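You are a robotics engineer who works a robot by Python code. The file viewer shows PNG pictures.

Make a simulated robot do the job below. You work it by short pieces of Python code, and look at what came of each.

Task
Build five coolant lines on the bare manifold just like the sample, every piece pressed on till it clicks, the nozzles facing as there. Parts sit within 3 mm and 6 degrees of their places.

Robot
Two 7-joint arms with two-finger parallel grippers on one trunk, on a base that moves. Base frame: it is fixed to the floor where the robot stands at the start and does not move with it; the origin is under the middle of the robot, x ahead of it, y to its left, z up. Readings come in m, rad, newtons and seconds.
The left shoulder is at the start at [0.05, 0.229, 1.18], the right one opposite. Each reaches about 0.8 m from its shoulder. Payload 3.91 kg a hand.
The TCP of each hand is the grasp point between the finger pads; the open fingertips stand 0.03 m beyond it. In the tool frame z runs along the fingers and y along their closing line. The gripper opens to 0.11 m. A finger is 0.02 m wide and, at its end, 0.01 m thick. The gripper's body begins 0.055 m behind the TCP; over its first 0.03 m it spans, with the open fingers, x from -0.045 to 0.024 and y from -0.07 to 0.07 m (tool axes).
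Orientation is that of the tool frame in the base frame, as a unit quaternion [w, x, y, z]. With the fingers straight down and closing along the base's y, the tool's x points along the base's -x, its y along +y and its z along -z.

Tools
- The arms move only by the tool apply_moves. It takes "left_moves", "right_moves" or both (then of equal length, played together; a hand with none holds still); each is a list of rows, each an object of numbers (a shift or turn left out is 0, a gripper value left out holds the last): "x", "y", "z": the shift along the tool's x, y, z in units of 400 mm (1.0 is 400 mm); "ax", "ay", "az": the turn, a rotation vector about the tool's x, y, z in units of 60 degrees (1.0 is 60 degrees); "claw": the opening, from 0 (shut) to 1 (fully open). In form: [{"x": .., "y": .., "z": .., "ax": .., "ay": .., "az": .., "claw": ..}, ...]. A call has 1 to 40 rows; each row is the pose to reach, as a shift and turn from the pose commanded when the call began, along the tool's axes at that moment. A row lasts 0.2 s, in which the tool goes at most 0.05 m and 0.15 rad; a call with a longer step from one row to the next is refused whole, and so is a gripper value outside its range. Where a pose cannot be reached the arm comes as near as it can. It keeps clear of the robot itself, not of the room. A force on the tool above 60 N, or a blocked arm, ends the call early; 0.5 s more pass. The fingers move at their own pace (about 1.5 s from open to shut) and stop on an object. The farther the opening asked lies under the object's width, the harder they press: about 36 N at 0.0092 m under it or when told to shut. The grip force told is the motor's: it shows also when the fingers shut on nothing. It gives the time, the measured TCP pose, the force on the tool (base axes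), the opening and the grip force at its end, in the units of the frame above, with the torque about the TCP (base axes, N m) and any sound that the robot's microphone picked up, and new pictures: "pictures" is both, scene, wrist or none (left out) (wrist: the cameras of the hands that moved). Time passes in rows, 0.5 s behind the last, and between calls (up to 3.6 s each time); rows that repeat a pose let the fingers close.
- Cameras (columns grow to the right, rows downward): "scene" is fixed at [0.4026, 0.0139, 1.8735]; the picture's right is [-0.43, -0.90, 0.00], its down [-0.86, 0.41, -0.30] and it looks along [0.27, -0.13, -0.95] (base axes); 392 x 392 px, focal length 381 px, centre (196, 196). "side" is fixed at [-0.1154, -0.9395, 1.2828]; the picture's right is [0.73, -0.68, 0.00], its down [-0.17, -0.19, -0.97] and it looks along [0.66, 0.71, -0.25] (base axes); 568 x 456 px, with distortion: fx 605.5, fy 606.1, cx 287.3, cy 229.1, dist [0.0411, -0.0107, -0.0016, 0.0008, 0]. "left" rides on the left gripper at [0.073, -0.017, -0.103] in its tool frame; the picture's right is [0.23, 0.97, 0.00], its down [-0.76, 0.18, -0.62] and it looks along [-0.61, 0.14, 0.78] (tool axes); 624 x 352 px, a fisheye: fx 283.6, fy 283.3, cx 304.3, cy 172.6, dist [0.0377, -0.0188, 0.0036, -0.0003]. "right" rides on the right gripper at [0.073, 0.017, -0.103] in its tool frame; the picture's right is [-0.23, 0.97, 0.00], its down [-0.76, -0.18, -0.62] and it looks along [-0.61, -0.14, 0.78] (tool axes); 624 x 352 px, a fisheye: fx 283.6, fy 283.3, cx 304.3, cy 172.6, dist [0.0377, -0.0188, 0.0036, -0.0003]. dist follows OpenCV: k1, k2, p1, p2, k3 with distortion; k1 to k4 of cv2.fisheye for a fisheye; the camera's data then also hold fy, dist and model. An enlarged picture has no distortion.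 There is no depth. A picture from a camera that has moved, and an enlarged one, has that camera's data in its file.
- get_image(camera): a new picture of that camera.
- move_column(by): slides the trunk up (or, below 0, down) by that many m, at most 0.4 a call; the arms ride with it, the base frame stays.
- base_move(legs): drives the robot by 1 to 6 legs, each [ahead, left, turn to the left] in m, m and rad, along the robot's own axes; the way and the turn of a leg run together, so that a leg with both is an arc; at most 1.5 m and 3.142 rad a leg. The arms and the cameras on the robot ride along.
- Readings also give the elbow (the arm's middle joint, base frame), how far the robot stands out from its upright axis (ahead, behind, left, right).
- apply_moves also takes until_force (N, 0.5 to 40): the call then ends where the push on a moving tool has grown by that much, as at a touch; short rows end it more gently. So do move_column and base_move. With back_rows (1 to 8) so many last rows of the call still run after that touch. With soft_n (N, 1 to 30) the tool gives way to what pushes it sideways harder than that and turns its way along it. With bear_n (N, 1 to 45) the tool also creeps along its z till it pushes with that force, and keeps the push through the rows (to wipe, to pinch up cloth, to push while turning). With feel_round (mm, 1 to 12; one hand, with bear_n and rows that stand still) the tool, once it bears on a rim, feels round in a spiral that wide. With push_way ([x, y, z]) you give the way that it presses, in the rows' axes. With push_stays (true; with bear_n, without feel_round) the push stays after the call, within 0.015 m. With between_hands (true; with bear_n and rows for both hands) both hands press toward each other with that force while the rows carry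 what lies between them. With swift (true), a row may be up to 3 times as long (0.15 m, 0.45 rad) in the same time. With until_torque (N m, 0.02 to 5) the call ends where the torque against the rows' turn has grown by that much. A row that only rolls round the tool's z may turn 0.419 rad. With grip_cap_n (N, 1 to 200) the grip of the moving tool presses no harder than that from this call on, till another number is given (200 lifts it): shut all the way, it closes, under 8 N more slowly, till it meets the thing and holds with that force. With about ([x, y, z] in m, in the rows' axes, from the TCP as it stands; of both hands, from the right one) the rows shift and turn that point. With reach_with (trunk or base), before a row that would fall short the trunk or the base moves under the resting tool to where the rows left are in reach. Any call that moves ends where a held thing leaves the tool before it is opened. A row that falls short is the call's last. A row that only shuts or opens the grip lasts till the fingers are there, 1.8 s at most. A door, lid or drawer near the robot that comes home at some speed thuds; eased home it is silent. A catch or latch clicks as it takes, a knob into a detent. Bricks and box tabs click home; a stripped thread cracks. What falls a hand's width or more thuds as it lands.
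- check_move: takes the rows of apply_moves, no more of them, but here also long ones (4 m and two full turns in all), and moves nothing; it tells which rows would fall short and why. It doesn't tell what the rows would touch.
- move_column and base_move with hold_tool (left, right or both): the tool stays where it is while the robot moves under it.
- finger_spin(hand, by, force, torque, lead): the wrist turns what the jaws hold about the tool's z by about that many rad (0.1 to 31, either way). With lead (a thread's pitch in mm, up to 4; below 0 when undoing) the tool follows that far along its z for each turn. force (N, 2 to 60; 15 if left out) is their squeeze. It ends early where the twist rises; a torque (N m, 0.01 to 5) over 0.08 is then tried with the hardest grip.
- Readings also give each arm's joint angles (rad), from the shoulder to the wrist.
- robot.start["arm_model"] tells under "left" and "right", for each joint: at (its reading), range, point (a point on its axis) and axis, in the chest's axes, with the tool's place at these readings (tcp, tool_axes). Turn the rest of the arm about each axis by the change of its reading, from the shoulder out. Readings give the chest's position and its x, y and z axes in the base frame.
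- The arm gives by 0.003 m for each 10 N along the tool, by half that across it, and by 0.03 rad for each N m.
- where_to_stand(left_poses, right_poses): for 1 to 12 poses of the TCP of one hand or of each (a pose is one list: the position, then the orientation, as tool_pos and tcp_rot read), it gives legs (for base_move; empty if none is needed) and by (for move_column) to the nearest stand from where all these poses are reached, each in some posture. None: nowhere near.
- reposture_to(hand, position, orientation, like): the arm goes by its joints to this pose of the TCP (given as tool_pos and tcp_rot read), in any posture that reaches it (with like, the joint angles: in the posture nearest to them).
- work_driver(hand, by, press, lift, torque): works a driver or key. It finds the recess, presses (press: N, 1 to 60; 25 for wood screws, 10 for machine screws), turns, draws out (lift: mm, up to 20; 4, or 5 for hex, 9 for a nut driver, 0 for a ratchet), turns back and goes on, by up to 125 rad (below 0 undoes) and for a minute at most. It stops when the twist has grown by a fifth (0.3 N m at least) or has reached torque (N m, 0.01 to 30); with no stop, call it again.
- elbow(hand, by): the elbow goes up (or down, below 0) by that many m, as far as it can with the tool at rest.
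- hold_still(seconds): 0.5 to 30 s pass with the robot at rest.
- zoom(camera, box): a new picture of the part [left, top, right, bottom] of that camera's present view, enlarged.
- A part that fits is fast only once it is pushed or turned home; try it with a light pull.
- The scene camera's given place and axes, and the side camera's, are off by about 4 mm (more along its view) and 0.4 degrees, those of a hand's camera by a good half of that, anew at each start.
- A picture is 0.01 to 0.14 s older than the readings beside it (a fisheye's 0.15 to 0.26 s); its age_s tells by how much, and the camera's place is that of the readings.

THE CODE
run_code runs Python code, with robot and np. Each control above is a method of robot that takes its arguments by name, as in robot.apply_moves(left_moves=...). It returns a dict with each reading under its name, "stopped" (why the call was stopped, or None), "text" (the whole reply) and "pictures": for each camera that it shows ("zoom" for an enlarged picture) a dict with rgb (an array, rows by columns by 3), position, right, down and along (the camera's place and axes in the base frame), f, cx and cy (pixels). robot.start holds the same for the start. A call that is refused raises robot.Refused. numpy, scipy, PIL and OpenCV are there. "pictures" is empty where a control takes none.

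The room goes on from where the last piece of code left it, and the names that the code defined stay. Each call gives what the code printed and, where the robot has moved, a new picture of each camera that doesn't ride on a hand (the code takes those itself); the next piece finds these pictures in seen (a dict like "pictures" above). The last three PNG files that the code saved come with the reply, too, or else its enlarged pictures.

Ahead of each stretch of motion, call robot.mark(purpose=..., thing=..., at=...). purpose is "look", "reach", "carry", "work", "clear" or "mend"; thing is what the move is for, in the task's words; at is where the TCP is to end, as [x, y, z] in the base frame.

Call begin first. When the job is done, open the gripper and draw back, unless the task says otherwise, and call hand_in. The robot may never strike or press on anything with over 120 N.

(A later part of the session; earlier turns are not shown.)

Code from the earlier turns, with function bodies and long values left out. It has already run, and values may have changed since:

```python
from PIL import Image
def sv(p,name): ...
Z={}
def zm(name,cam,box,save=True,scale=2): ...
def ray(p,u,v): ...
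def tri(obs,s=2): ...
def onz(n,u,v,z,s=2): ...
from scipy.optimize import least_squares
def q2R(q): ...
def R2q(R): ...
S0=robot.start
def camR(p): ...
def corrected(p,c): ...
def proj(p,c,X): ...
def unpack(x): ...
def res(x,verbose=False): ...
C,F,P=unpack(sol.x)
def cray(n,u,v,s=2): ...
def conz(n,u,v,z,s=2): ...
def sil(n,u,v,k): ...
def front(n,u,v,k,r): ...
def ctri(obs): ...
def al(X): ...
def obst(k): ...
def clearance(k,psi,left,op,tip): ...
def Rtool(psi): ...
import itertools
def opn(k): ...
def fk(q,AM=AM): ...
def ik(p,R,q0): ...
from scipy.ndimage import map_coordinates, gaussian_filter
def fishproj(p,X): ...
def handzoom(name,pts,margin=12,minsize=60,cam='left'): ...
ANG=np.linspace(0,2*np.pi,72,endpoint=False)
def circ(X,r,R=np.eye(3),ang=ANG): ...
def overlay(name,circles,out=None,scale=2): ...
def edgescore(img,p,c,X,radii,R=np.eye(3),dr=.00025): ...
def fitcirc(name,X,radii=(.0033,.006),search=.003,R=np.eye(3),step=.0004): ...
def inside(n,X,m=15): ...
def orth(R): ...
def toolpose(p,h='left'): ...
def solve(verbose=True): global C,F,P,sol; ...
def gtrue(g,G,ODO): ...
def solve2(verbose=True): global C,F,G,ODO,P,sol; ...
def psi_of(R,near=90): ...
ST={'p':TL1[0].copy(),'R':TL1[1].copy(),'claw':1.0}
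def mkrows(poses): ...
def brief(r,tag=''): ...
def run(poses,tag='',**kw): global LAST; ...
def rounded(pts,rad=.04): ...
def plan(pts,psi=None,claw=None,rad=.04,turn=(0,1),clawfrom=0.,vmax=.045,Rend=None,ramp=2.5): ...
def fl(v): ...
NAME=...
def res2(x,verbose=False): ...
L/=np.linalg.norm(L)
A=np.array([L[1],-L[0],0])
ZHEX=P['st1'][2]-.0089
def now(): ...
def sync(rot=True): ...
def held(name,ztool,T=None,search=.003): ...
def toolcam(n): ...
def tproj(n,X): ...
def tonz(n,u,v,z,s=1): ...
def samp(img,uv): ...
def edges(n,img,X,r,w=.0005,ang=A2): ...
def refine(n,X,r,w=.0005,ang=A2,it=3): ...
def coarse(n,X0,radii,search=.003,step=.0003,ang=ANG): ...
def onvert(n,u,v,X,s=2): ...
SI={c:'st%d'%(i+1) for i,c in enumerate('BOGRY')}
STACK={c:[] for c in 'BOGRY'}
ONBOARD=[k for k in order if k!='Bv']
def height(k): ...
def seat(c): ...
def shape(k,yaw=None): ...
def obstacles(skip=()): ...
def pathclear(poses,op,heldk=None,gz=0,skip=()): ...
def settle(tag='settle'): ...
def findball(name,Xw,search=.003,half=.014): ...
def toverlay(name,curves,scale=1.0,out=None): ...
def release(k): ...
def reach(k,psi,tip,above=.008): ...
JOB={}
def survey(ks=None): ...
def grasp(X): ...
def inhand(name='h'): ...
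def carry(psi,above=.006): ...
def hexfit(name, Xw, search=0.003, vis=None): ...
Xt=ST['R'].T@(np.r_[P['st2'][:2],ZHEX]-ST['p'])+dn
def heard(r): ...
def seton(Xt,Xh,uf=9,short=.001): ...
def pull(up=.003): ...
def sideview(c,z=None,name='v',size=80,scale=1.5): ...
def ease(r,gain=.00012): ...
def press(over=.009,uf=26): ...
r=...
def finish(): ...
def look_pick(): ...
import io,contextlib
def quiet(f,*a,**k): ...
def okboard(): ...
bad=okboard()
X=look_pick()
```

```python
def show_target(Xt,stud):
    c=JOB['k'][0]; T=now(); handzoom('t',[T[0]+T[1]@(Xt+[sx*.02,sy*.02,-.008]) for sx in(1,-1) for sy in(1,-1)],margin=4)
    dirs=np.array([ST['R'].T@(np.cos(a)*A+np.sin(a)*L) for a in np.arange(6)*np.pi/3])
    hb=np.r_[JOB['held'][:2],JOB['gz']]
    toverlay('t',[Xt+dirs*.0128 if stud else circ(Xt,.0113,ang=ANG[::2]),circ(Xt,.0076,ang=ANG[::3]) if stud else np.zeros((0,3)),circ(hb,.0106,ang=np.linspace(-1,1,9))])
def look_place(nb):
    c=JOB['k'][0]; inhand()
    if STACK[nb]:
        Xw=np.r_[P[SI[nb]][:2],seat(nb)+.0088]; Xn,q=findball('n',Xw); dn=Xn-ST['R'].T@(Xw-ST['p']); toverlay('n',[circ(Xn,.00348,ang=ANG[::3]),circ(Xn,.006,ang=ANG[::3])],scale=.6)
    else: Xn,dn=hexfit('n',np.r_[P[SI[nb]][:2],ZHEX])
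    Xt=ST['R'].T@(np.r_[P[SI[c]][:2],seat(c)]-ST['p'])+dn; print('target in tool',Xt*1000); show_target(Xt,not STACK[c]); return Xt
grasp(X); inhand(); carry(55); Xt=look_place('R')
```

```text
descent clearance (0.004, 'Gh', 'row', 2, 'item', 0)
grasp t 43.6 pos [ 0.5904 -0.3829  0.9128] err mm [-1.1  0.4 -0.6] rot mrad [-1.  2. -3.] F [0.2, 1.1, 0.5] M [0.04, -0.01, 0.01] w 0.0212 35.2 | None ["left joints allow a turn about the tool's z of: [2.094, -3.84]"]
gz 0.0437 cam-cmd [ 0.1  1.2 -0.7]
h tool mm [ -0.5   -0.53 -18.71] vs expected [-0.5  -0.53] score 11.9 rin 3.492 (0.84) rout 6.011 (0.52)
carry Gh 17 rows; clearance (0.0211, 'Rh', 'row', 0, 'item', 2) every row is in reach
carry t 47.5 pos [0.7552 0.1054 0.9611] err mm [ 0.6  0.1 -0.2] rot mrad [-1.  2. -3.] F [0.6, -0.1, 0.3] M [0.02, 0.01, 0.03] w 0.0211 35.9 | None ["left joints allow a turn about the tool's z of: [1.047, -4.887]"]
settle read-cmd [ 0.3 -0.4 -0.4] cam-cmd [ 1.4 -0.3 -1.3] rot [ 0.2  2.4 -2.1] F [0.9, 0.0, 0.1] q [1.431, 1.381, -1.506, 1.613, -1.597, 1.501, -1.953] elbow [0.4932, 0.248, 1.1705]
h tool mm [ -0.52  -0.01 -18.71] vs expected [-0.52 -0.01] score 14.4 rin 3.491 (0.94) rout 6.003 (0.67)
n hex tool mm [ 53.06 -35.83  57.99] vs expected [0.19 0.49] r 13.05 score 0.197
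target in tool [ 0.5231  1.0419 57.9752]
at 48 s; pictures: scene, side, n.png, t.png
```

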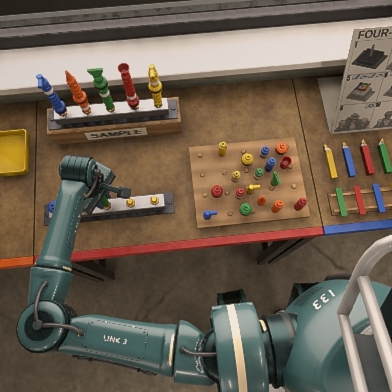

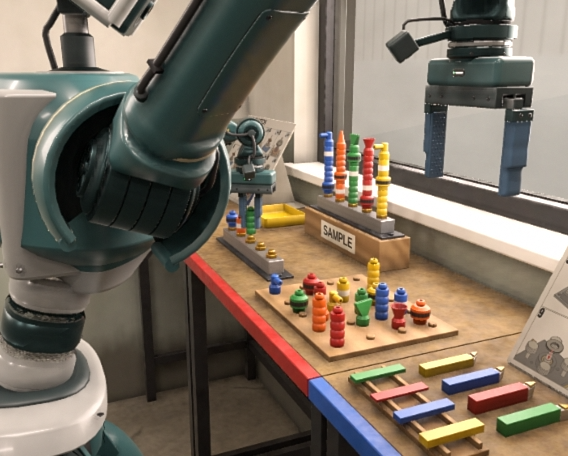

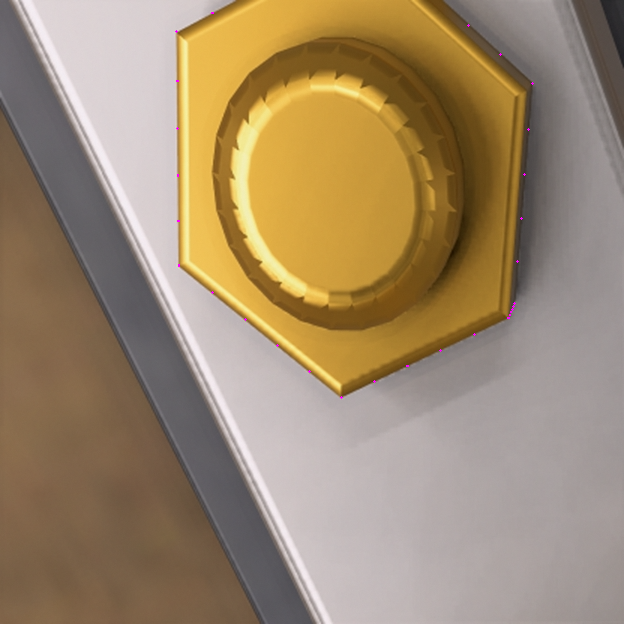

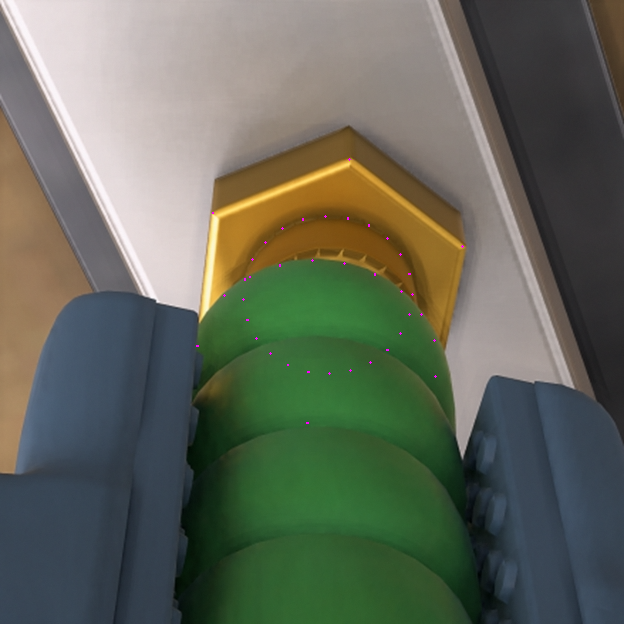

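```python
def install(Xt,Xh=None):
    r=seton(Xt,JOB['held'] if Xh is None else Xh)
    assert not r['stopped'],'met something while setting on'
    snap=bool(heard(r)); ease(r); r=press(); snap=snap or bool(heard(r))
    assert snap,'no snap'
    r=pull(); assert r['left_wrist_force'][2]<-2,'pull not felt'
    return r
def nextpick(k,psi,tip):
    finish(); bad=okboard(); assert k not in bad
    reach(k,psi,tip); return look_pick()
install(Xt); X=nextpick('Rv',70,.010)
```

```text
shift mm [1.04 1.05]
set on t 49.7 pos [0.7526 0.1058 0.9488] err mm [-1.2  0.5  1.4] rot mrad [-1.  1. -3.] F [0.2, 0.1, -0.5] M [0.01, -0.06, -0.01] w 0.0211 36.3 | None ["left joints allow a turn about the tool's z of: [1.047, -4.887]"]
above seat mm 2.4 1.5
press t 51.0 pos [0.7533 0.105  0.9474] err mm [-0.5 -0.3 10. ] rot mrad [-2. -2. -3.] F [0.0, 0.5, 18.9] M [0.09, 0.22, -0.04] w 0.0211 36.1 | None ["left joints allow a turn about the tool's z of: [1.047, -4.887]", 'heard: snap']
above seat mm 1.0 0.9
pull t 51.8 pos [0.7534 0.105  0.9475] err mm [-0.4 -0.3 -1.9] rot mrad [-1.  1. -3.] F [-0.3, -3.1, -3.8] M [-0.09, -0.05, 0.01] w 0.0211 35.9 | None ["left joints allow a turn about the tool's z of: [1.047, -4.887]"]
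above seat mm 1.1 0.2
release t 53.8 pos [0.7553 0.1061 1.0068] err mm [1.5 0.8 1.7] rot mrad [-3.  0. -3.] F [-0.2, 0.6, 0.1] M [0.05, 0.0, 0.02] w 0.033 0.1 | None ["left joints allow a turn about the tool's z of: [1.047, -4.887]"]
changed or hidden: {}
reach Rv 10 rows; clearance (0.0149, 'Rv', 'row', 9, 'item', 0) every row is in reach
hover t 56.3 pos [ 0.666  -0.1792  0.947 ] err mm [ 0.8  0.2 -0.2] rot mrad [ 4.  2. -3.] F [0.2, -0.8, 0.2] M [0.0, 0.03, 0.01] w 0.0411 0.0 | None ["left joints allow a turn about the tool's z of: [2.094, -3.84]"]
settle read-cmd [ 0.7 -0.  -0.5] cam-cmd [ 1.2 -0.9  0.7] rot [ 2.9  0.6 -3.7] F [0.6, -0.2, -0.5] q [1.408, 0.803, -1.515, 1.894, -1.696, 1.552, -0.836] elbow [0.6052, 0.1139, 1.1475]
a tool mm [ 0.28  0.55 38.26] vs expected [ 0.06 -0.18] score 16.6 rin 3.481 (0.95) rout 6.037 (0.59)
a2 tool mm [ 0.27  0.55 38.26] vs expected [ 0.05 -0.19] score 17.5 rin 3.493 (0.96) rout 6.030 (0.62)
at 57 s; pictures: scene, side, a.png
```

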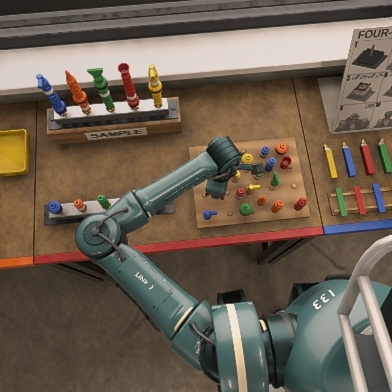

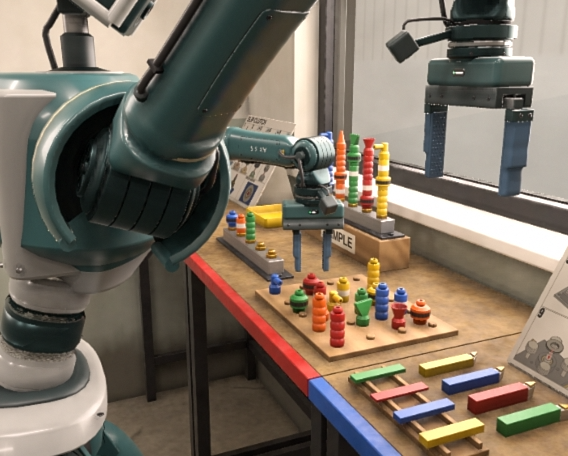

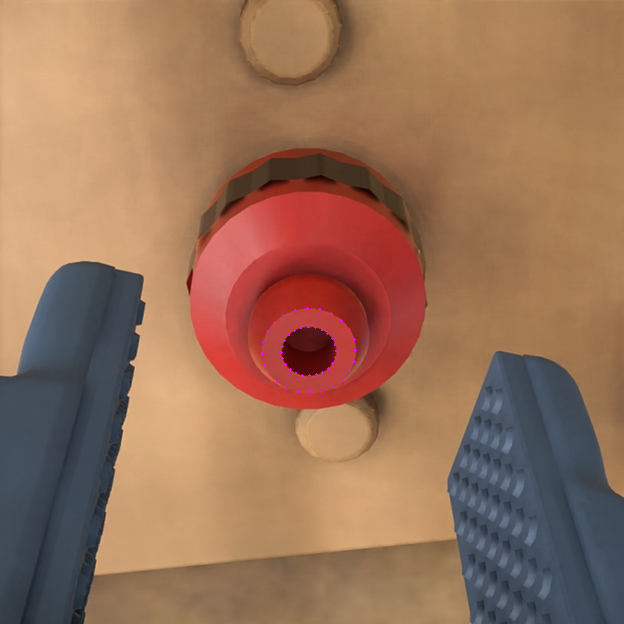

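```python
grasp(X); carry(58); Xt=look_place('Y')
```

```text
descent clearance (0.0039, 'Rv', 'row', 3, 'item', 0)
grasp t 58.4 pos [ 0.6629 -0.1779  0.9112] err mm [-2.3  1.5  1.8] rot mrad [ 4.  2. -5.] F [-1.1, -1.1, 0.1] M [-0.03, 0.02, -0.02] w 0.0303 35.7 | None ["left joints allow a turn about the tool's z of: [2.094, -3.84]"]
gz 0.0403 cam-cmd [-0.2  3.  -0.7]
carry Rv 10 rows; clearance (0.0245, 'Bn', 'row', 0, 'item', 2) every row is in reach
carry t 61.4 pos [0.734  0.045  0.9586] err mm [0.9 0.2 0.7] rot mrad [-0. -0. -1.] F [0.4, -0.4, 0.4] M [-0.01, -0.01, 0.0] w 0.0301 35.7 | None ["left joints allow a turn about the tool's z of: [1.222, -4.538]"]
settle read-cmd [1.  0.1 0.7] cam-cmd [2.  0.3 0.1] rot [-0.  -1.  -0.4] F [0.8, -0.7, 0.5] q [1.379, 1.326, -1.452, 1.763, -1.627, 1.513, -1.695] elbow [0.5074, 0.2421, 1.1689]
h tool mm [ 1.28 -0.02  0.48] vs expected [ 1.28 -0.02] score 16.2 rin 3.476 (0.97) rout 6.015 (0.48)
n hex tool mm [ 56.01 -32.87  55.5 ] vs expected [1.19 0.21] r 12.99 score 0.2
target in tool [ 2.1688  0.7988 55.5036]
at 62 s; pictures: scene, side, n.png, t.png
```

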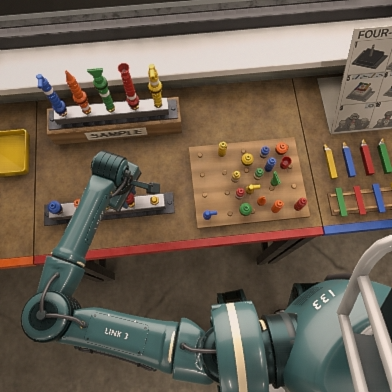

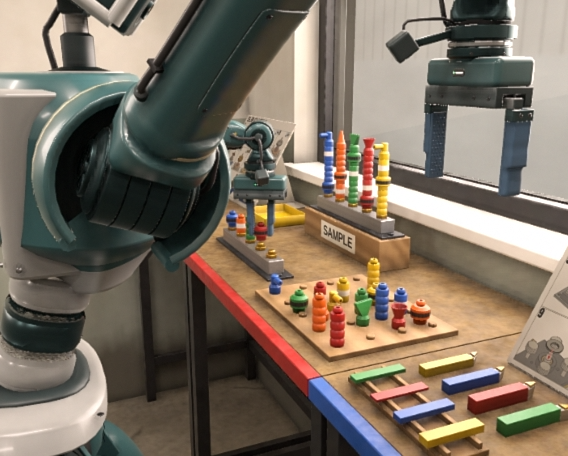

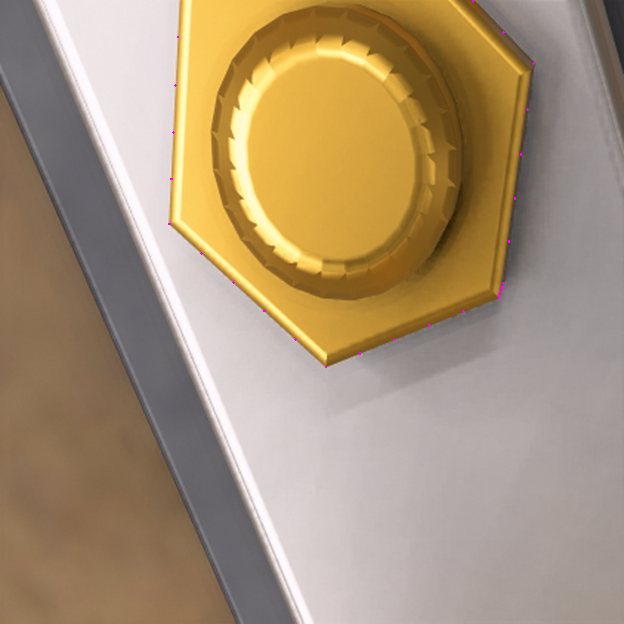

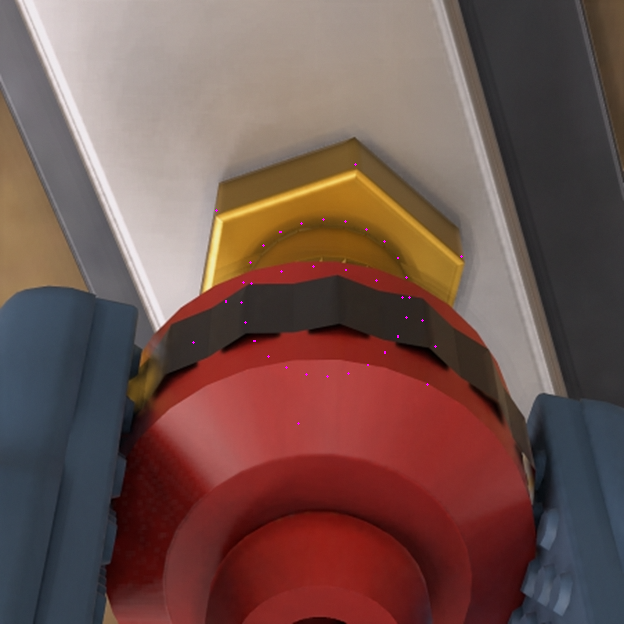

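```python
install(Xt-[.0002,0,0]); X=nextpick('Yh',58,.014)
```

```text
shift mm [0.69 0.82]
set on t 63.7 pos [0.733  0.0457 0.9446] err mm [-0.2  0.5  0.6] rot mrad [-2. -5.  1.] F [4.6, 0.5, 1.0] M [0.02, -0.13, 0.01] w 0.0301 36.0 | None ["left joints allow a turn about the tool's z of: [1.222, -4.538]"]
above seat mm 1.6 1.4
press t 64.9 pos [0.7337 0.0464 0.945 ] err mm [-0.   1.2 11. ] rot mrad [0. 0. 1.] F [1.7, 1.8, 20.5] M [0.15, 0.27, -0.05] w 0.0301 36.1 | None ["left joints allow a turn about the tool's z of: [1.222, -4.712]", 'heard: snap']
above seat mm 2.0 -0.3
pull t 65.7 pos [0.7337 0.0465 0.945 ] err mm [-0.   1.3 -1. ] rot mrad [0. 0. 1.] F [3.7, 0.0, -4.9] M [0.05, -0.11, 0.0] w 0.0301 36.5 | None ["left joints allow a turn about the tool's z of: [1.222, -4.538]"]
above seat mm 2.0 -0.3
release t 67.4 pos [0.7319 0.0444 0.9841] err mm [-1.8 -0.8  1.6] rot mrad [0. 0. 1.] F [-0.5, 0.1, 0.3] M [0.02, 0.02, 0.01] w 0.0433 0.1 | None ["left joints allow a turn about the tool's z of: [1.222, -4.538]"]
changed or hidden: {}
reach Yh 10 rows; clearance (0.0111, 'Yh', 'row', 9, 'item', 0) every row is in reach
hover t 69.7 pos [ 0.7672 -0.2483  0.9708] err mm [-0.2 -1.5  1. ] rot mrad [1. 3. 1.] F [0.4, -1.1, 0.2] M [0.0, -0.02, 0.0] w 0.0311 0.1 | None ["left joints allow a turn about the tool's z of: [1.571, -4.363]"]
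settle read-cmd [-0.2 -1.5  1.3] cam-cmd [-0.1 -0.4  0.3] rot [ 0.3 -1.   1. ] F [1.1, -0.3, -0.2] q [1.436, 0.485, -1.429, 1.312, -1.705, 1.613, -1.314] elbow [0.6267, 0.0187, 1.1507]
a tool mm [-0.7   0.81 38.46] vs expected [-0.18  0.31] score 18.6 rin 3.480 (0.93) rout 6.003 (0.65)
a2 tool mm [-0.68  0.78 38.46] vs expected [-0.15  0.28] score 18.3 rin 3.489 (0.96) rout 6.007 (0.67)
at 70 s; pictures: scene, side, a.png
```

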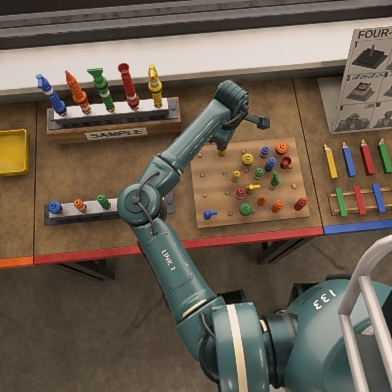

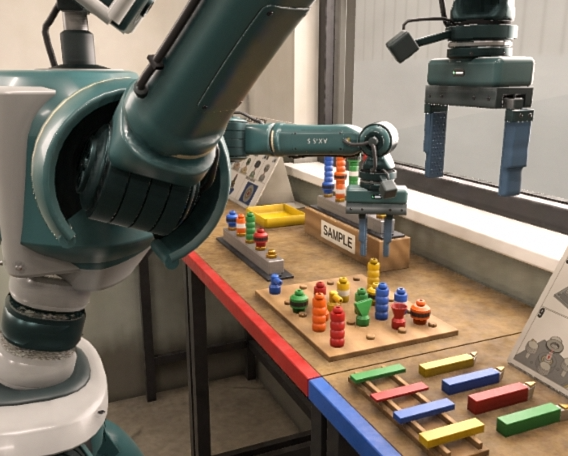

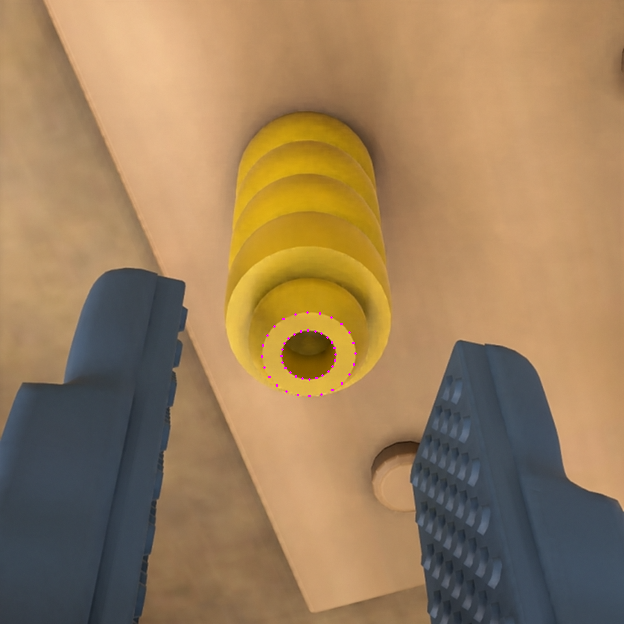

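```python
grasp(X); carry(58); inhand()
Xt=ST['R'].T@(np.r_[P['st5'][:2],ZHEX]-ST['p']); print(Xt*1000); show_target(Xt,True)
Image.open('t.png').resize((1248,1248),Image.BICUBIC).save('t.png')
sideview('Y',size=76);
```

```text
descent clearance (0.004, 'Yh', 'row', 5, 'item', 3)
grasp t 72.2 pos [ 0.7671 -0.2448  0.9129] err mm [-0.3  2.  -0.5] rot mrad [-4. -1. -3.] F [1.5, -0.7, 0.6] M [-0.05, -0.03, 0.0] w 0.0212 35.4 | None ["left joints allow a turn about the tool's z of: [1.571, -4.363]"]
gz 0.0434 cam-cmd [-0.5  0.3 -1.9]
carry Yh 10 rows; clearance (0.0359, 'st5', 'row', 7, 'item', 7) every row is in reach
carry t 74.7 pos [ 0.7102 -0.0136  0.9618] err mm [-1.7  1.4  0.8] rot mrad [-2. -1. -3.] F [0.1, -0.1, 0.1] M [-0.05, 0.02, 0.01] w 0.0211 36.2 | None ["left joints allow a turn about the tool's z of: [1.396, -4.363]"]
settle read-cmd [-1.7  1.5  0.6] cam-cmd [-0.9  0.5 -1.1] rot [-0.4 -1.2 -1.2] F [0.4, 0.0, 0.0] q [1.316, 1.237, -1.375, 1.883, -1.663, 1.552, -1.491] elbow [0.5245, 0.2237, 1.16]
h tool mm [ -0.49   0.22 -18.99] vs expected [-0.49  0.22] score 15.6 rin 3.507 (0.92) rout 6.029 (0.72)
[-0.2656 -1.1866 58.1453]
v 5.97 times; it has an f, cx and cy of its own (453, 568, 3) 3612.8 381.1 107.8
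at 75 s; pictures: scene, side, t.png, v.png
```

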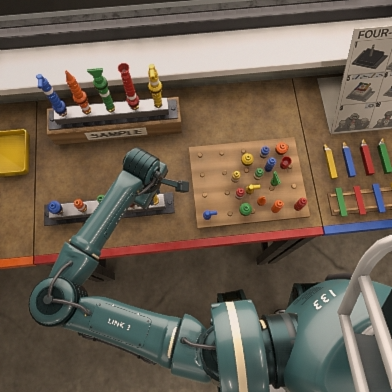

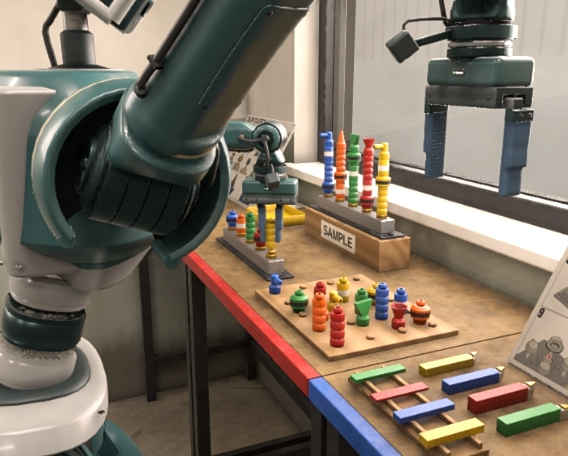

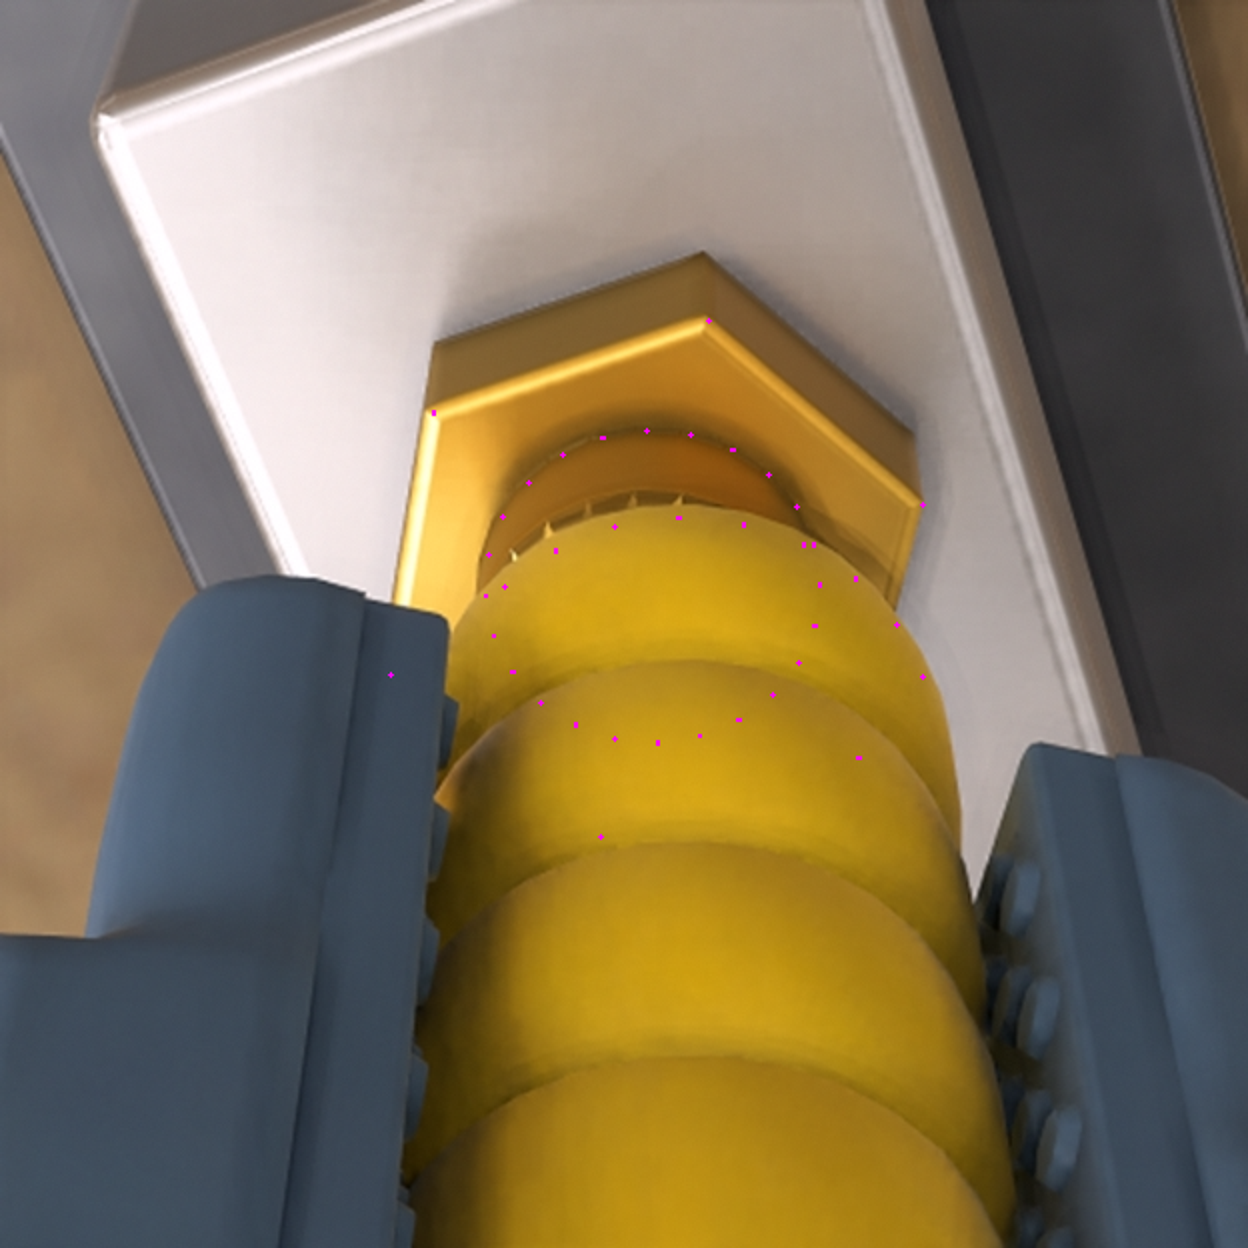

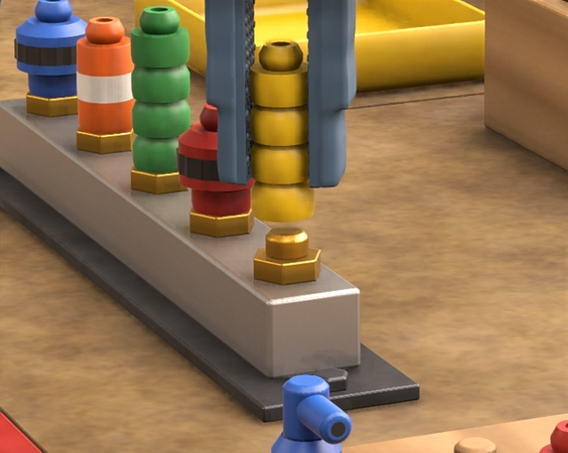

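```python
install(Xt+[0,-.0001,0],np.array([-.00025,.00015,0]))
ps2=list(range(30,211,10))
def best(k,left,tips):
    return max(((min(clearance(k,p+d,left,opn(k),t)[0] for d in(-3,0,3)),p,t) for p in range(30,211,5) for t in tips))
TIPS={'h':(.014,),'b':(.011,),'v':(.010,),'n':(.003,)}
out=[]
for perm in itertools.permutations(['Yv','Gb','Bh','Ov','Rb']):
    left=list(ONBOARD); row=[]
    for k in perm:
        key=(k,frozenset(left)); CACHE=globals().setdefault('CACHE',{})
        if key not in CACHE: CACHE[key]=best(k,left,TIPS[k[1]])
        row.append((k,round(CACHE[key][0]*1000,1),CACHE[key][1])); left.remove(k)
    out.append((sorted(x[1] for x in row),row))
out.sort(key=lambda o:o[0],reverse=True)
for o in out[:6]: print(o[1])
left=list(ONBOARD); print('   ',' '.join('%3d'%p for p in ps2))
for k,_,_ in out[0][1]:
    print(k,' ',' '.join('%3d'%round(clearance(k,p,left,opn(k),TIPS[k[1]][0])[0]*1000) for p in ps2)); left.remove(k)
```

```text
shift mm [-0.02 -1.44]
set on t 77.1 pos [ 0.712  -0.015   0.9488] err mm [0.2 0.4 1.7] rot mrad [-3.  4. -0.] F [-2.6, -0.3, 0.9] M [-0.08, 0.12, 0.0] w 0.0211 36.1 | None ["left joints allow a turn about the tool's z of: [1.396, -4.363]"]
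above seat mm 2.7 1.0
press t 78.4 pos [ 0.7117 -0.0157  0.9478] err mm [ 0.2 -0.3 10.7] rot mrad [-2. -0. -0.] F [-3.0, 0.6, 21.4] M [0.11, 0.34, 0.0] w 0.0211 36.2 | None ["left joints allow a turn about the tool's z of: [1.396, -4.363]", 'heard: snap']
above seat mm 1.7 0.7
pull t 79.3 pos [ 0.7118 -0.0157  0.9478] err mm [ 0.3 -0.3 -1.3] rot mrad [-2.  2. -0.] F [0.4, -2.7, -6.3] M [-0.06, -0.03, 0.01] w 0.0211 36.5 | None ["left joints allow a turn about the tool's z of: [1.396, -4.363]"]
above seat mm 1.7 0.8
[('Yv', np.float64(15.8), 70), ('Gb', np.float64(10.7), 125), ('Bh', np.float64(7.8), 50), ('Ov', np.float64(9.5), 145), ('Rb', np.float64(4.8), 140)]
[('Yv', np.float64(15.8), 70), ('Gb', np.float64(10.7), 125), ('Bh', np.float64(7.8), 50), ('Rb', np.float64(4.8), 140), ('Ov', np.float64(9.5), 145)]
[('Yv', np.float64(15.8), 70), ('Gb', np.float64(10.7), 125), ('Ov', np.float64(9.5), 145), ('Bh', np.float64(7.8), 50), ('Rb', np.float64(4.8), 140)]
[('Yv', np.float64(15.8), 70), ('Gb', np.float64(10.7), 125), ('Ov', np.float64(9.5), 145), ('Rb', np.float64(4.8), 140), ('Bh', np.float64(7.8), 50)]
[('Yv', np.float64(15.8), 70), ('Gb', np.float64(10.7), 125), ('Rb', np.float64(4.8), 140), ('Bh', np.float64(7.8), 50), ('Ov', np.float64(9.5), 145)]
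[('Yv', np.float64(15.8), 70), ('Gb', np.float64(10.7), 125), ('Rb', np.float64(4.8), 140), ('Ov', np.float64(9.5), 145), ('Bh', np.float64(7.8), 50)]
     30  40  50  60  70  80  90 100 110 120 130 140 150 160 170 180 190 200 210
Yv    10  10  13  16  16  13   9   7   7   8   7   7  10  14  12  10  10  11  10
Gb    -3  -3  -4  -2   3   8   9   7   8  11  10   6   4   5   5  -1  -4  -4  -3
Bh     4   6   9   5   1  -3  -5  -5  -5  -5  -2   3   6   4   4   6   6   4   4
Ov     6   9   7   1  -4  -6  -5  -5  -6  -3   3   8  10   7   4   5   6   5   6
Rb    -5  -6  -5  -1   3   3   4   5   4   3   3   6   4   0  -5  -6  -5  -5  -5
at 79 s; pictures: scene, side
```

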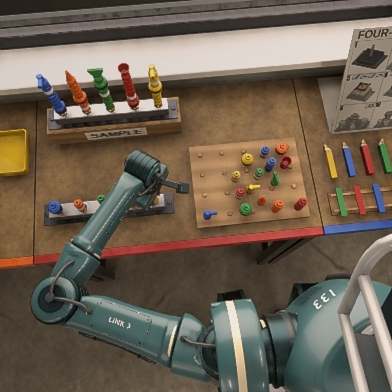

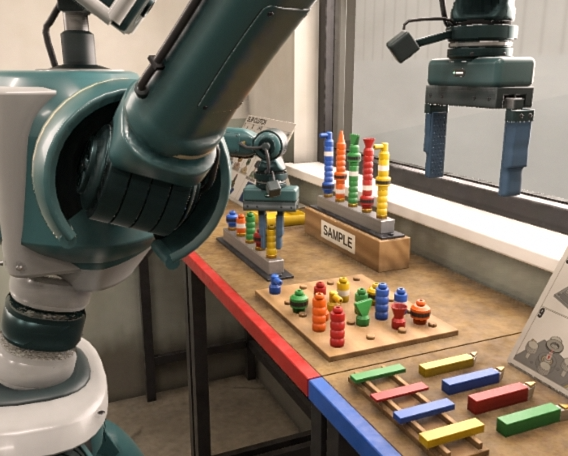

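```python
# shoulder radii from pictures already taken
Xa=np.array([-.00068,.00078,.03846]); near=np.linspace(-1.2,1.2,60)
for rr in (.0105,.011,.0115): print('hose shoulder',(lambda a:(a[0]*1000,a[1]*1000,a[2]))(refine('a2',Xa+[0,0,.0088],rr,w=.0005,ang=near)))
img=gaussian_filter(Z['a2']['rgb'].astype(float),(.7,.7,0)); print(np.round(edges('a2',img,Xa+[0,0,.0088],.011,.0008,near[::6])[0]*1000+11,2))
X=nextpick('Yv',66,.010)
```

```text
hose shoulder (array([-0.7833,  0.8159, 47.26  ]), np.float64(11.011964897430104), np.float64(0.8426222872854198))
hose shoulder (array([-0.7832,  0.8158, 47.26  ]), np.float64(11.011866359325401), np.float64(0.843621666701445))
hose shoulder (array([-0.7828,  0.8156, 47.26  ]), np.float64(11.011432544088105), np.float64(0.8436151362919934))
[10.93 10.95 10.92 10.88 10.9  10.92 10.94 10.93 10.95 10.98]
release t 81.4 pos [ 0.7123 -0.0123  1.0053] err mm [0.8 3.1 0.2] rot mrad [-2.  2. -0.] F [0.1, 1.0, -0.9] M [0.0, -0.01, 0.03] w 0.0329 0.0 | None ["left joints allow a turn about the tool's z of: [1.396, -4.363]"]
changed or hidden: {}
reach Yv 10 rows; clearance (0.0149, 'Yv', 'row', 9, 'item', 0) every row is in reach
hover t 83.8 pos [ 0.7126 -0.297   0.9478] err mm [0.4 0.9 0.6] rot mrad [-4.  0. -1.] F [0.5, 0.7, -0.3] M [0.04, -0.01, -0.01] w 0.0412 0.0 | None ["left joints allow a turn about the tool's z of: [1.92, -4.189]"]
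settle read-cmd [0.4 0.8 0.6] cam-cmd [ 1.   1.6 -0.6] rot [-3.4  0.3 -0.3] F [0.1, 0.7, 0.0] q [1.365, 0.394, -1.419, 1.414, -1.768, 1.606, -0.99] elbow [0.6251, -0.0088, 1.1311]
a tool mm [ 1.88 -0.13 38.22] vs expected [0.93 0.07] score 19.4 rin 3.460 (0.92) rout 5.957 (0.65)
a2 tool mm [ 1.88 -0.15 38.22] vs expected [0.93 0.05] score 19.2 rin 3.468 (0.95) rout 5.969 (0.64)
at 84 s; pictures: scene, side, a.png
```

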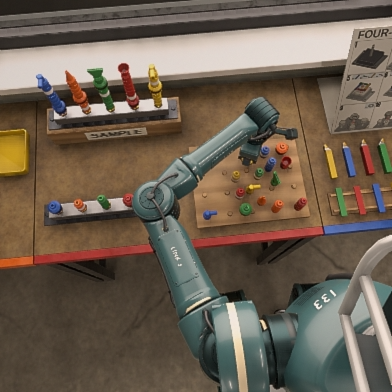

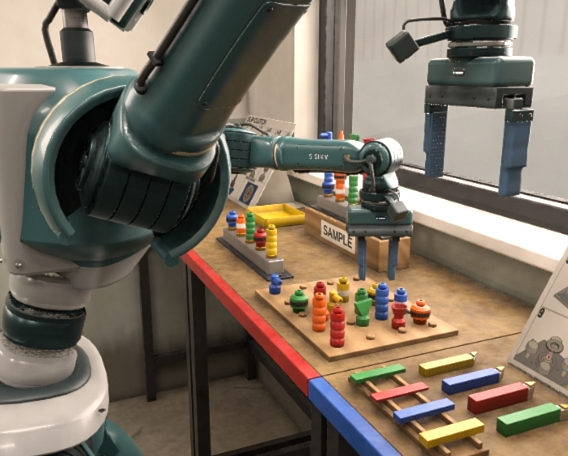

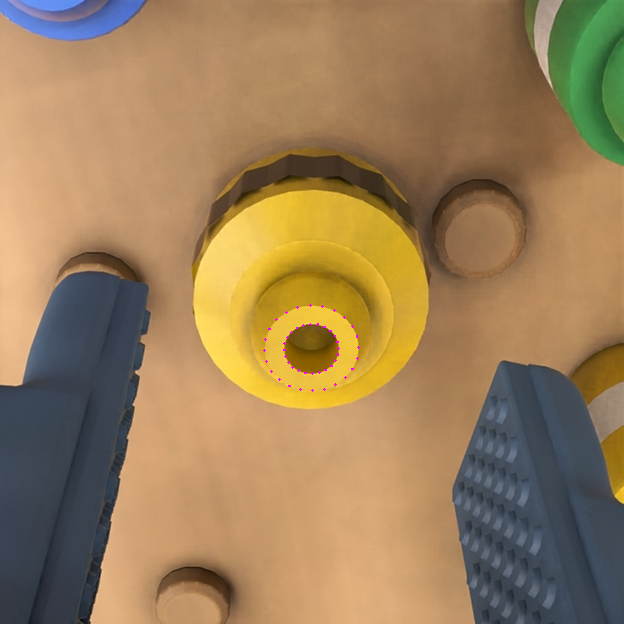

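```python
def findball(name,Xw,search=.003,half=.014):
    X0=ST['R'].T@(Xw-ST['p']); T=now()
    handzoom(name,[T[0]+T[1]@(X0+[sx*half,sy*half,0]) for sx in(1,-1) for sy in(1,-1)],margin=4)
    X,sc=coarse(name,X0,(.00345,.006),search); a=refine(name,X,.00348); b=refine(name,a[0],.00603,w=.0003)
    s=(a[1]/.003487+b[1]/.006012)/2; JOB['s']=s; JOB['q']=a[2]
    print(name,'tool mm',(a[0]*1000).round(2),'vs expected',((a[0]-X0)*1000).round(2)[:2],'score %.1f rin %.3f (%.2f) rout %.3f (%.2f) dz by size %.2f'%(sc,a[1]*1000,a[2],b[1]*1000,b[2],(1/s-1)*(X0[2]+.103)*1000))
    return a[0],a[2]
def bysize(X,w=.5):
    o=toolcam('')[0]; return o+(X-o)*(1+w*(1/JOB['s']-1))
def look_pick():
    k=JOB['k']; quiet(findball,'a',P[k],half=.03); X,q=findball('a2',P[k]); toverlay('a',[circ(X,.00348,ang=ANG[::3]),circ(X,.006,ang=ANG[::3])]); assert q>.7
    Y=bysize(X); ST['p'][2]+=Y[2]-X[2]; return Y
def arcfit(name,X0,r,span=.9,search=.0025):
    ang=np.linspace(-span,span,50)-.2; X,sc=coarse(name,X0,(r,),search,step=.00025,ang=ang); img=gaussian_filter(Z[name]['rgb'].astype(float),(.7,.7,0))
    for _ in range(3):
        pos,st=edges(name,img,X,r,.0004,ang); M=np.stack([np.cos(ang),np.sin(ang)],1); wt=np.clip(st/15,0,1)**2; w2=wt.copy()
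        for _ in range(6):
            s=np.linalg.lstsq(M*np.sqrt(w2)[:,None],pos*np.sqrt(w2),rcond=None)[0]; w2=wt/(1+((pos-M@s)/.00005)**2)
        X=X+[s[0],s[1],0]
    print('arc',(X*1000).round(2),'vs expected',((X-X0)*1000).round(2)[:2],'q',round(w2.mean(),2)); return X
RS={'h':.01093}
X,q=findball('a2',P['Yv']); Y=bysize(X); ST['p'][2]+=Y[2]-X[2]
a=refine('a2',X+[0,0,.0088+.004],.0158,w=.0008); print('valve cone edge',a[0]*1000,a[1]*1000,a[2]); a=refine('a2',X+[0,0,.0088],.0105,w=.0008); print('valve shoulder',a[0]*1000,a[1]*1000,a[2])
grasp(Y); carry(66); inhand()
Xt=ST['R'].T@(np.r_[P['st5'][:2],seat('Y')]-ST['p']); print(Xt*1000); show_target(Xt,False); Xt=arcfit('t',Xt,RS['h'],span=.7); toverlay('t',[circ(Xt,RS['h'],ang=ANG[::2])],scale=1.5)
sideview('Y',size=76);
```

```text
a2 tool mm [ 1.88 -0.15 38.22] vs expected [0.93 0.05] score 19.2 rin 3.468 (0.95) rout 5.971 (0.63) dz by size 0.87
valve cone edge [ 1.7187 -0.0927 51.0167] 15.918969082380336 0.7060993122403353
valve shoulder [ 1.7517 -0.0952 47.0167] 10.924514283327449 0.37907238343478616
descent clearance (0.0039, 'Yv', 'row', 3, 'item', 0)
grasp t 85.9 pos [ 0.7127 -0.2991  0.9095] err mm [ 0.5 -1.2  0.1] rot mrad [-4.  0. -1.] F [-0.2, 0.6, 0.6] M [0.02, 0.0, 0.01] w 0.0307 35.6 | None ["left joints allow a turn about the tool's z of: [1.92, -4.189]"]
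gz 0.0395 cam-cmd [ 1.5  0.5 -2.1]
carry Yv 12 rows; clearance (0.0157, 'Yb', 'row', 0, 'item', 2) every row is in reach
carry t 88.7 pos [ 0.7114 -0.0152  1.0118] err mm [-0.5 -0.2  1.1] rot mrad [-4.  0. -1.] F [0.2, -0.1, -0.6] M [0.0, -0.01, 0.01] w 0.0307 35.9 | None ["left joints allow a turn about the tool's z of: [1.571, -4.363]"]
settle read-cmd [-0.5 -0.4  1.3] cam-cmd [ 0.1 -1.1  0.6] rot [-3.1 -0.2  0.3] F [0.4, 0.0, -0.3] q [1.353, 1.23, -1.264, 1.885, -1.606, 1.688, -1.349] elbow [0.5281, 0.2206, 1.1612]
h tool mm [-0.17 -0.13 -0.29] vs expected [-0.17 -0.13] score 19.8 rin 3.489 (0.94) rout 6.010 (0.59) dz by size -0.00
[-0.546   0.3254 55.13  ]
arc [-3.35  2.45 55.13] vs expected [-2.8   2.13] q 0.32
v 5.97 times; it has an f, cx and cy of its own (453, 568, 3) 3612.8 381.1 250.8
at 89 s; pictures: scene, side, t.png, v.png
```

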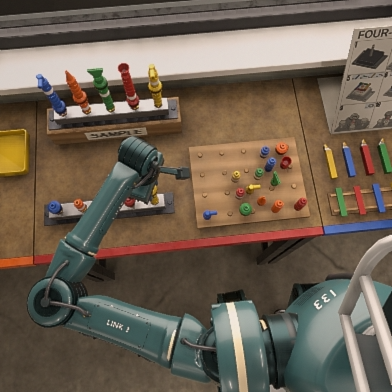

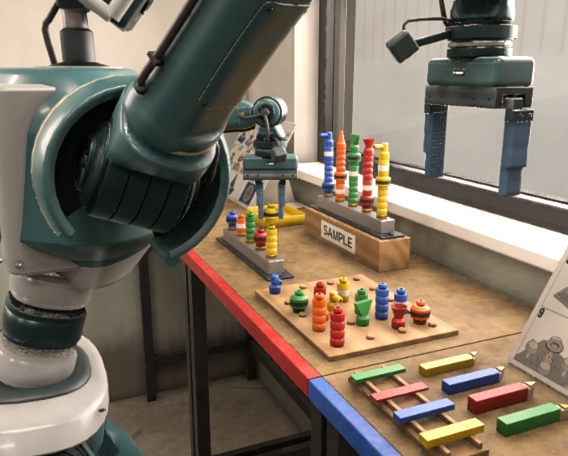

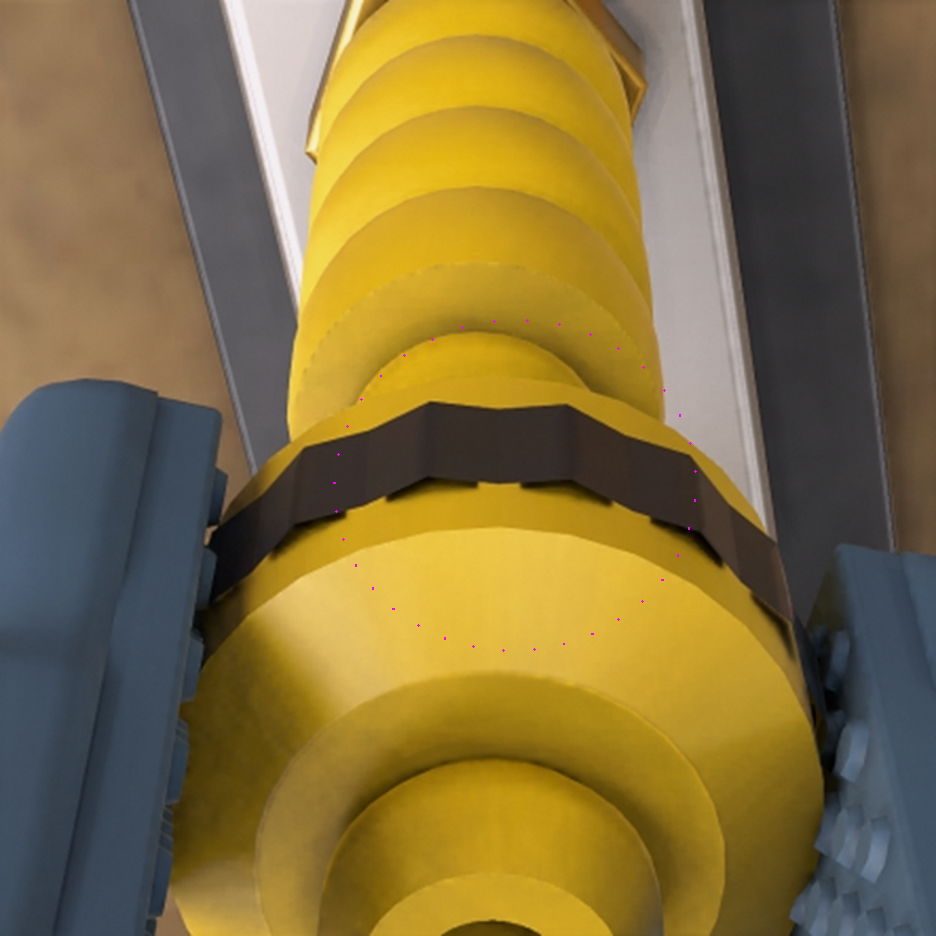

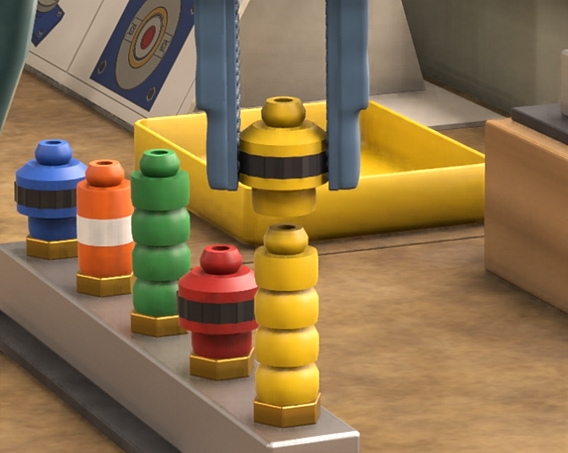

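```python
def ownfit(name,X0,kind,search=.0024):
    rings=[(RS[kind],0,.75),(.00775,-.0043,.55)]+([(.0159,.004,.8)] if kind=='v' else [])
    img=gaussian_filter(Z[name]['rgb'].astype(float),(1,1,0)); g=np.arange(-search,search+1e-9,.0002); D=np.array([(i,j,0) for i in g for j in g]); s=0
    for r,dz,span in rings:
        ang=np.linspace(-span,span,30)-.2; e=np.stack([np.cos(ang),np.sin(ang),0*ang],1); B=X0+[0,0,dz]+D[:,None,:]
        s=s+np.sqrt(np.linalg.norm(samp(img,tproj(name,B+e[None]*(r-.00025)))-samp(img,tproj(name,B+e[None]*(r+.00025))),axis=2)+2).mean(1)
    X=X0+D[s.argmax()]; print('coarse',(X*1000).round(2),s.max().round(1))
    rr,dz,span=rings[-1] if kind=='v' else rings[0]
    X=arcfit(name,X+[0,0,dz],rr,span=.85,search=.00025)-[0,0,dz]
    toverlay(name,[circ(X+[0,0,dz],r,ang=np.linspace(-1.2,.9,14)) for r,dz,_ in rings],scale=1.3); return X
RS.update(v=.01092,b=.0113)
X0=ST['R'].T@(np.r_[P['st5'][:2],seat('Y')]-ST['p']); Xt=ownfit('t',X0,'h'); print((Xt-X0)*1000)
```

```text
coarse [-2.95  2.73 55.13] 11.3
arc [-3.41  2.23 55.13] vs expected [-0.47 -0.5 ] q 0.33
[-2.8688  1.9014  0.    ]
at 89 s; pictures: t.png
```

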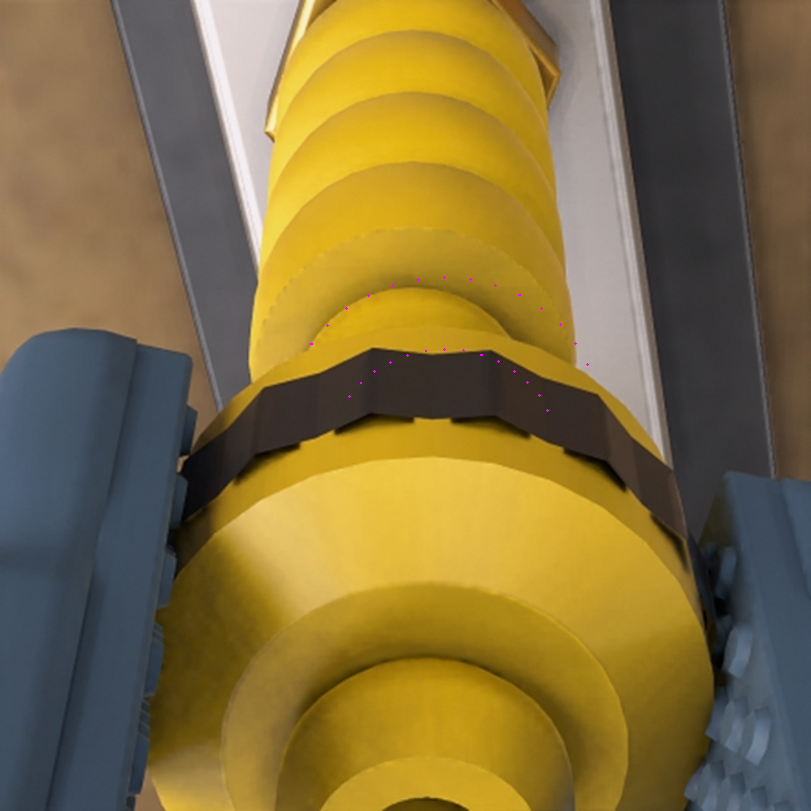

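```python
def ownfit(name,X0,kind,search=.0022):
    rings=[(RS[kind],0,.75),(.00775,-.0043,.55)]+([(.0159,.004,.8)] if kind=='v' else [])
    img=gaussian_filter(Z[name]['rgb'].astype(float),(1,1,0)); g=np.arange(-search,search+1e-9,.0001); D=np.array([(i,j,0) for i in g for j in g]); s=0
    for r,dz,span in rings:
        ang=np.linspace(-span,span,30)-.2; e=np.stack([np.cos(ang),np.sin(ang),0*ang],1); B=X0+[0,0,dz]+D[:,None,:]
        f=lambda d:samp(img,tproj(name,B+e[None]*(r+d)))
        a,b,c,d=f(-.0006),f(-.0002),f(.0002),f(.0006)
        st=np.linalg.norm(c-b,axis=2)-.5*(np.linalg.norm(b-a,axis=2)+np.linalg.norm(d-c,axis=2))
        s=s+np.clip(st,-4,8).mean(1)
    X=X0+D[s.argmax()]; print('coarse',(X*1000).round(2),s.max().round(1))
    rr,dz,span=rings[-1] if kind=='v' else rings[0]
    X=arcfit(name,X+[0,0,dz],rr,span=.85,search=.00001)-[0,0,dz]
    toverlay(name,[circ(X+[0,0,dz],r,ang=np.linspace(-1.2,.9,14)) for r,dz,_ in rings],scale=1.3); return X
Xt=ownfit('t',X0,'h'); print((Xt-X0)*1000)
pp=np.array([tonz('t',u,v,X0[2],1.5) for u,v in [(480,263),(385,283),(325,333),(560,280),(620,325)]])
print('by eye',least_squares(lambda c:np.hypot(pp[:,0]-c[0],pp[:,1]-c[1])-.01093,[0,0]).x*1000)
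```

```text
coarse [-0.45 -0.57 55.13] 10.9
arc [-0.43 -0.65 55.13] vs expected [ 0.01 -0.07] q 0.68
[ 0.111  -0.9746  0.    ]
by eye [-0.4453 -0.7102]
at 89 s; pictures: t.png
```

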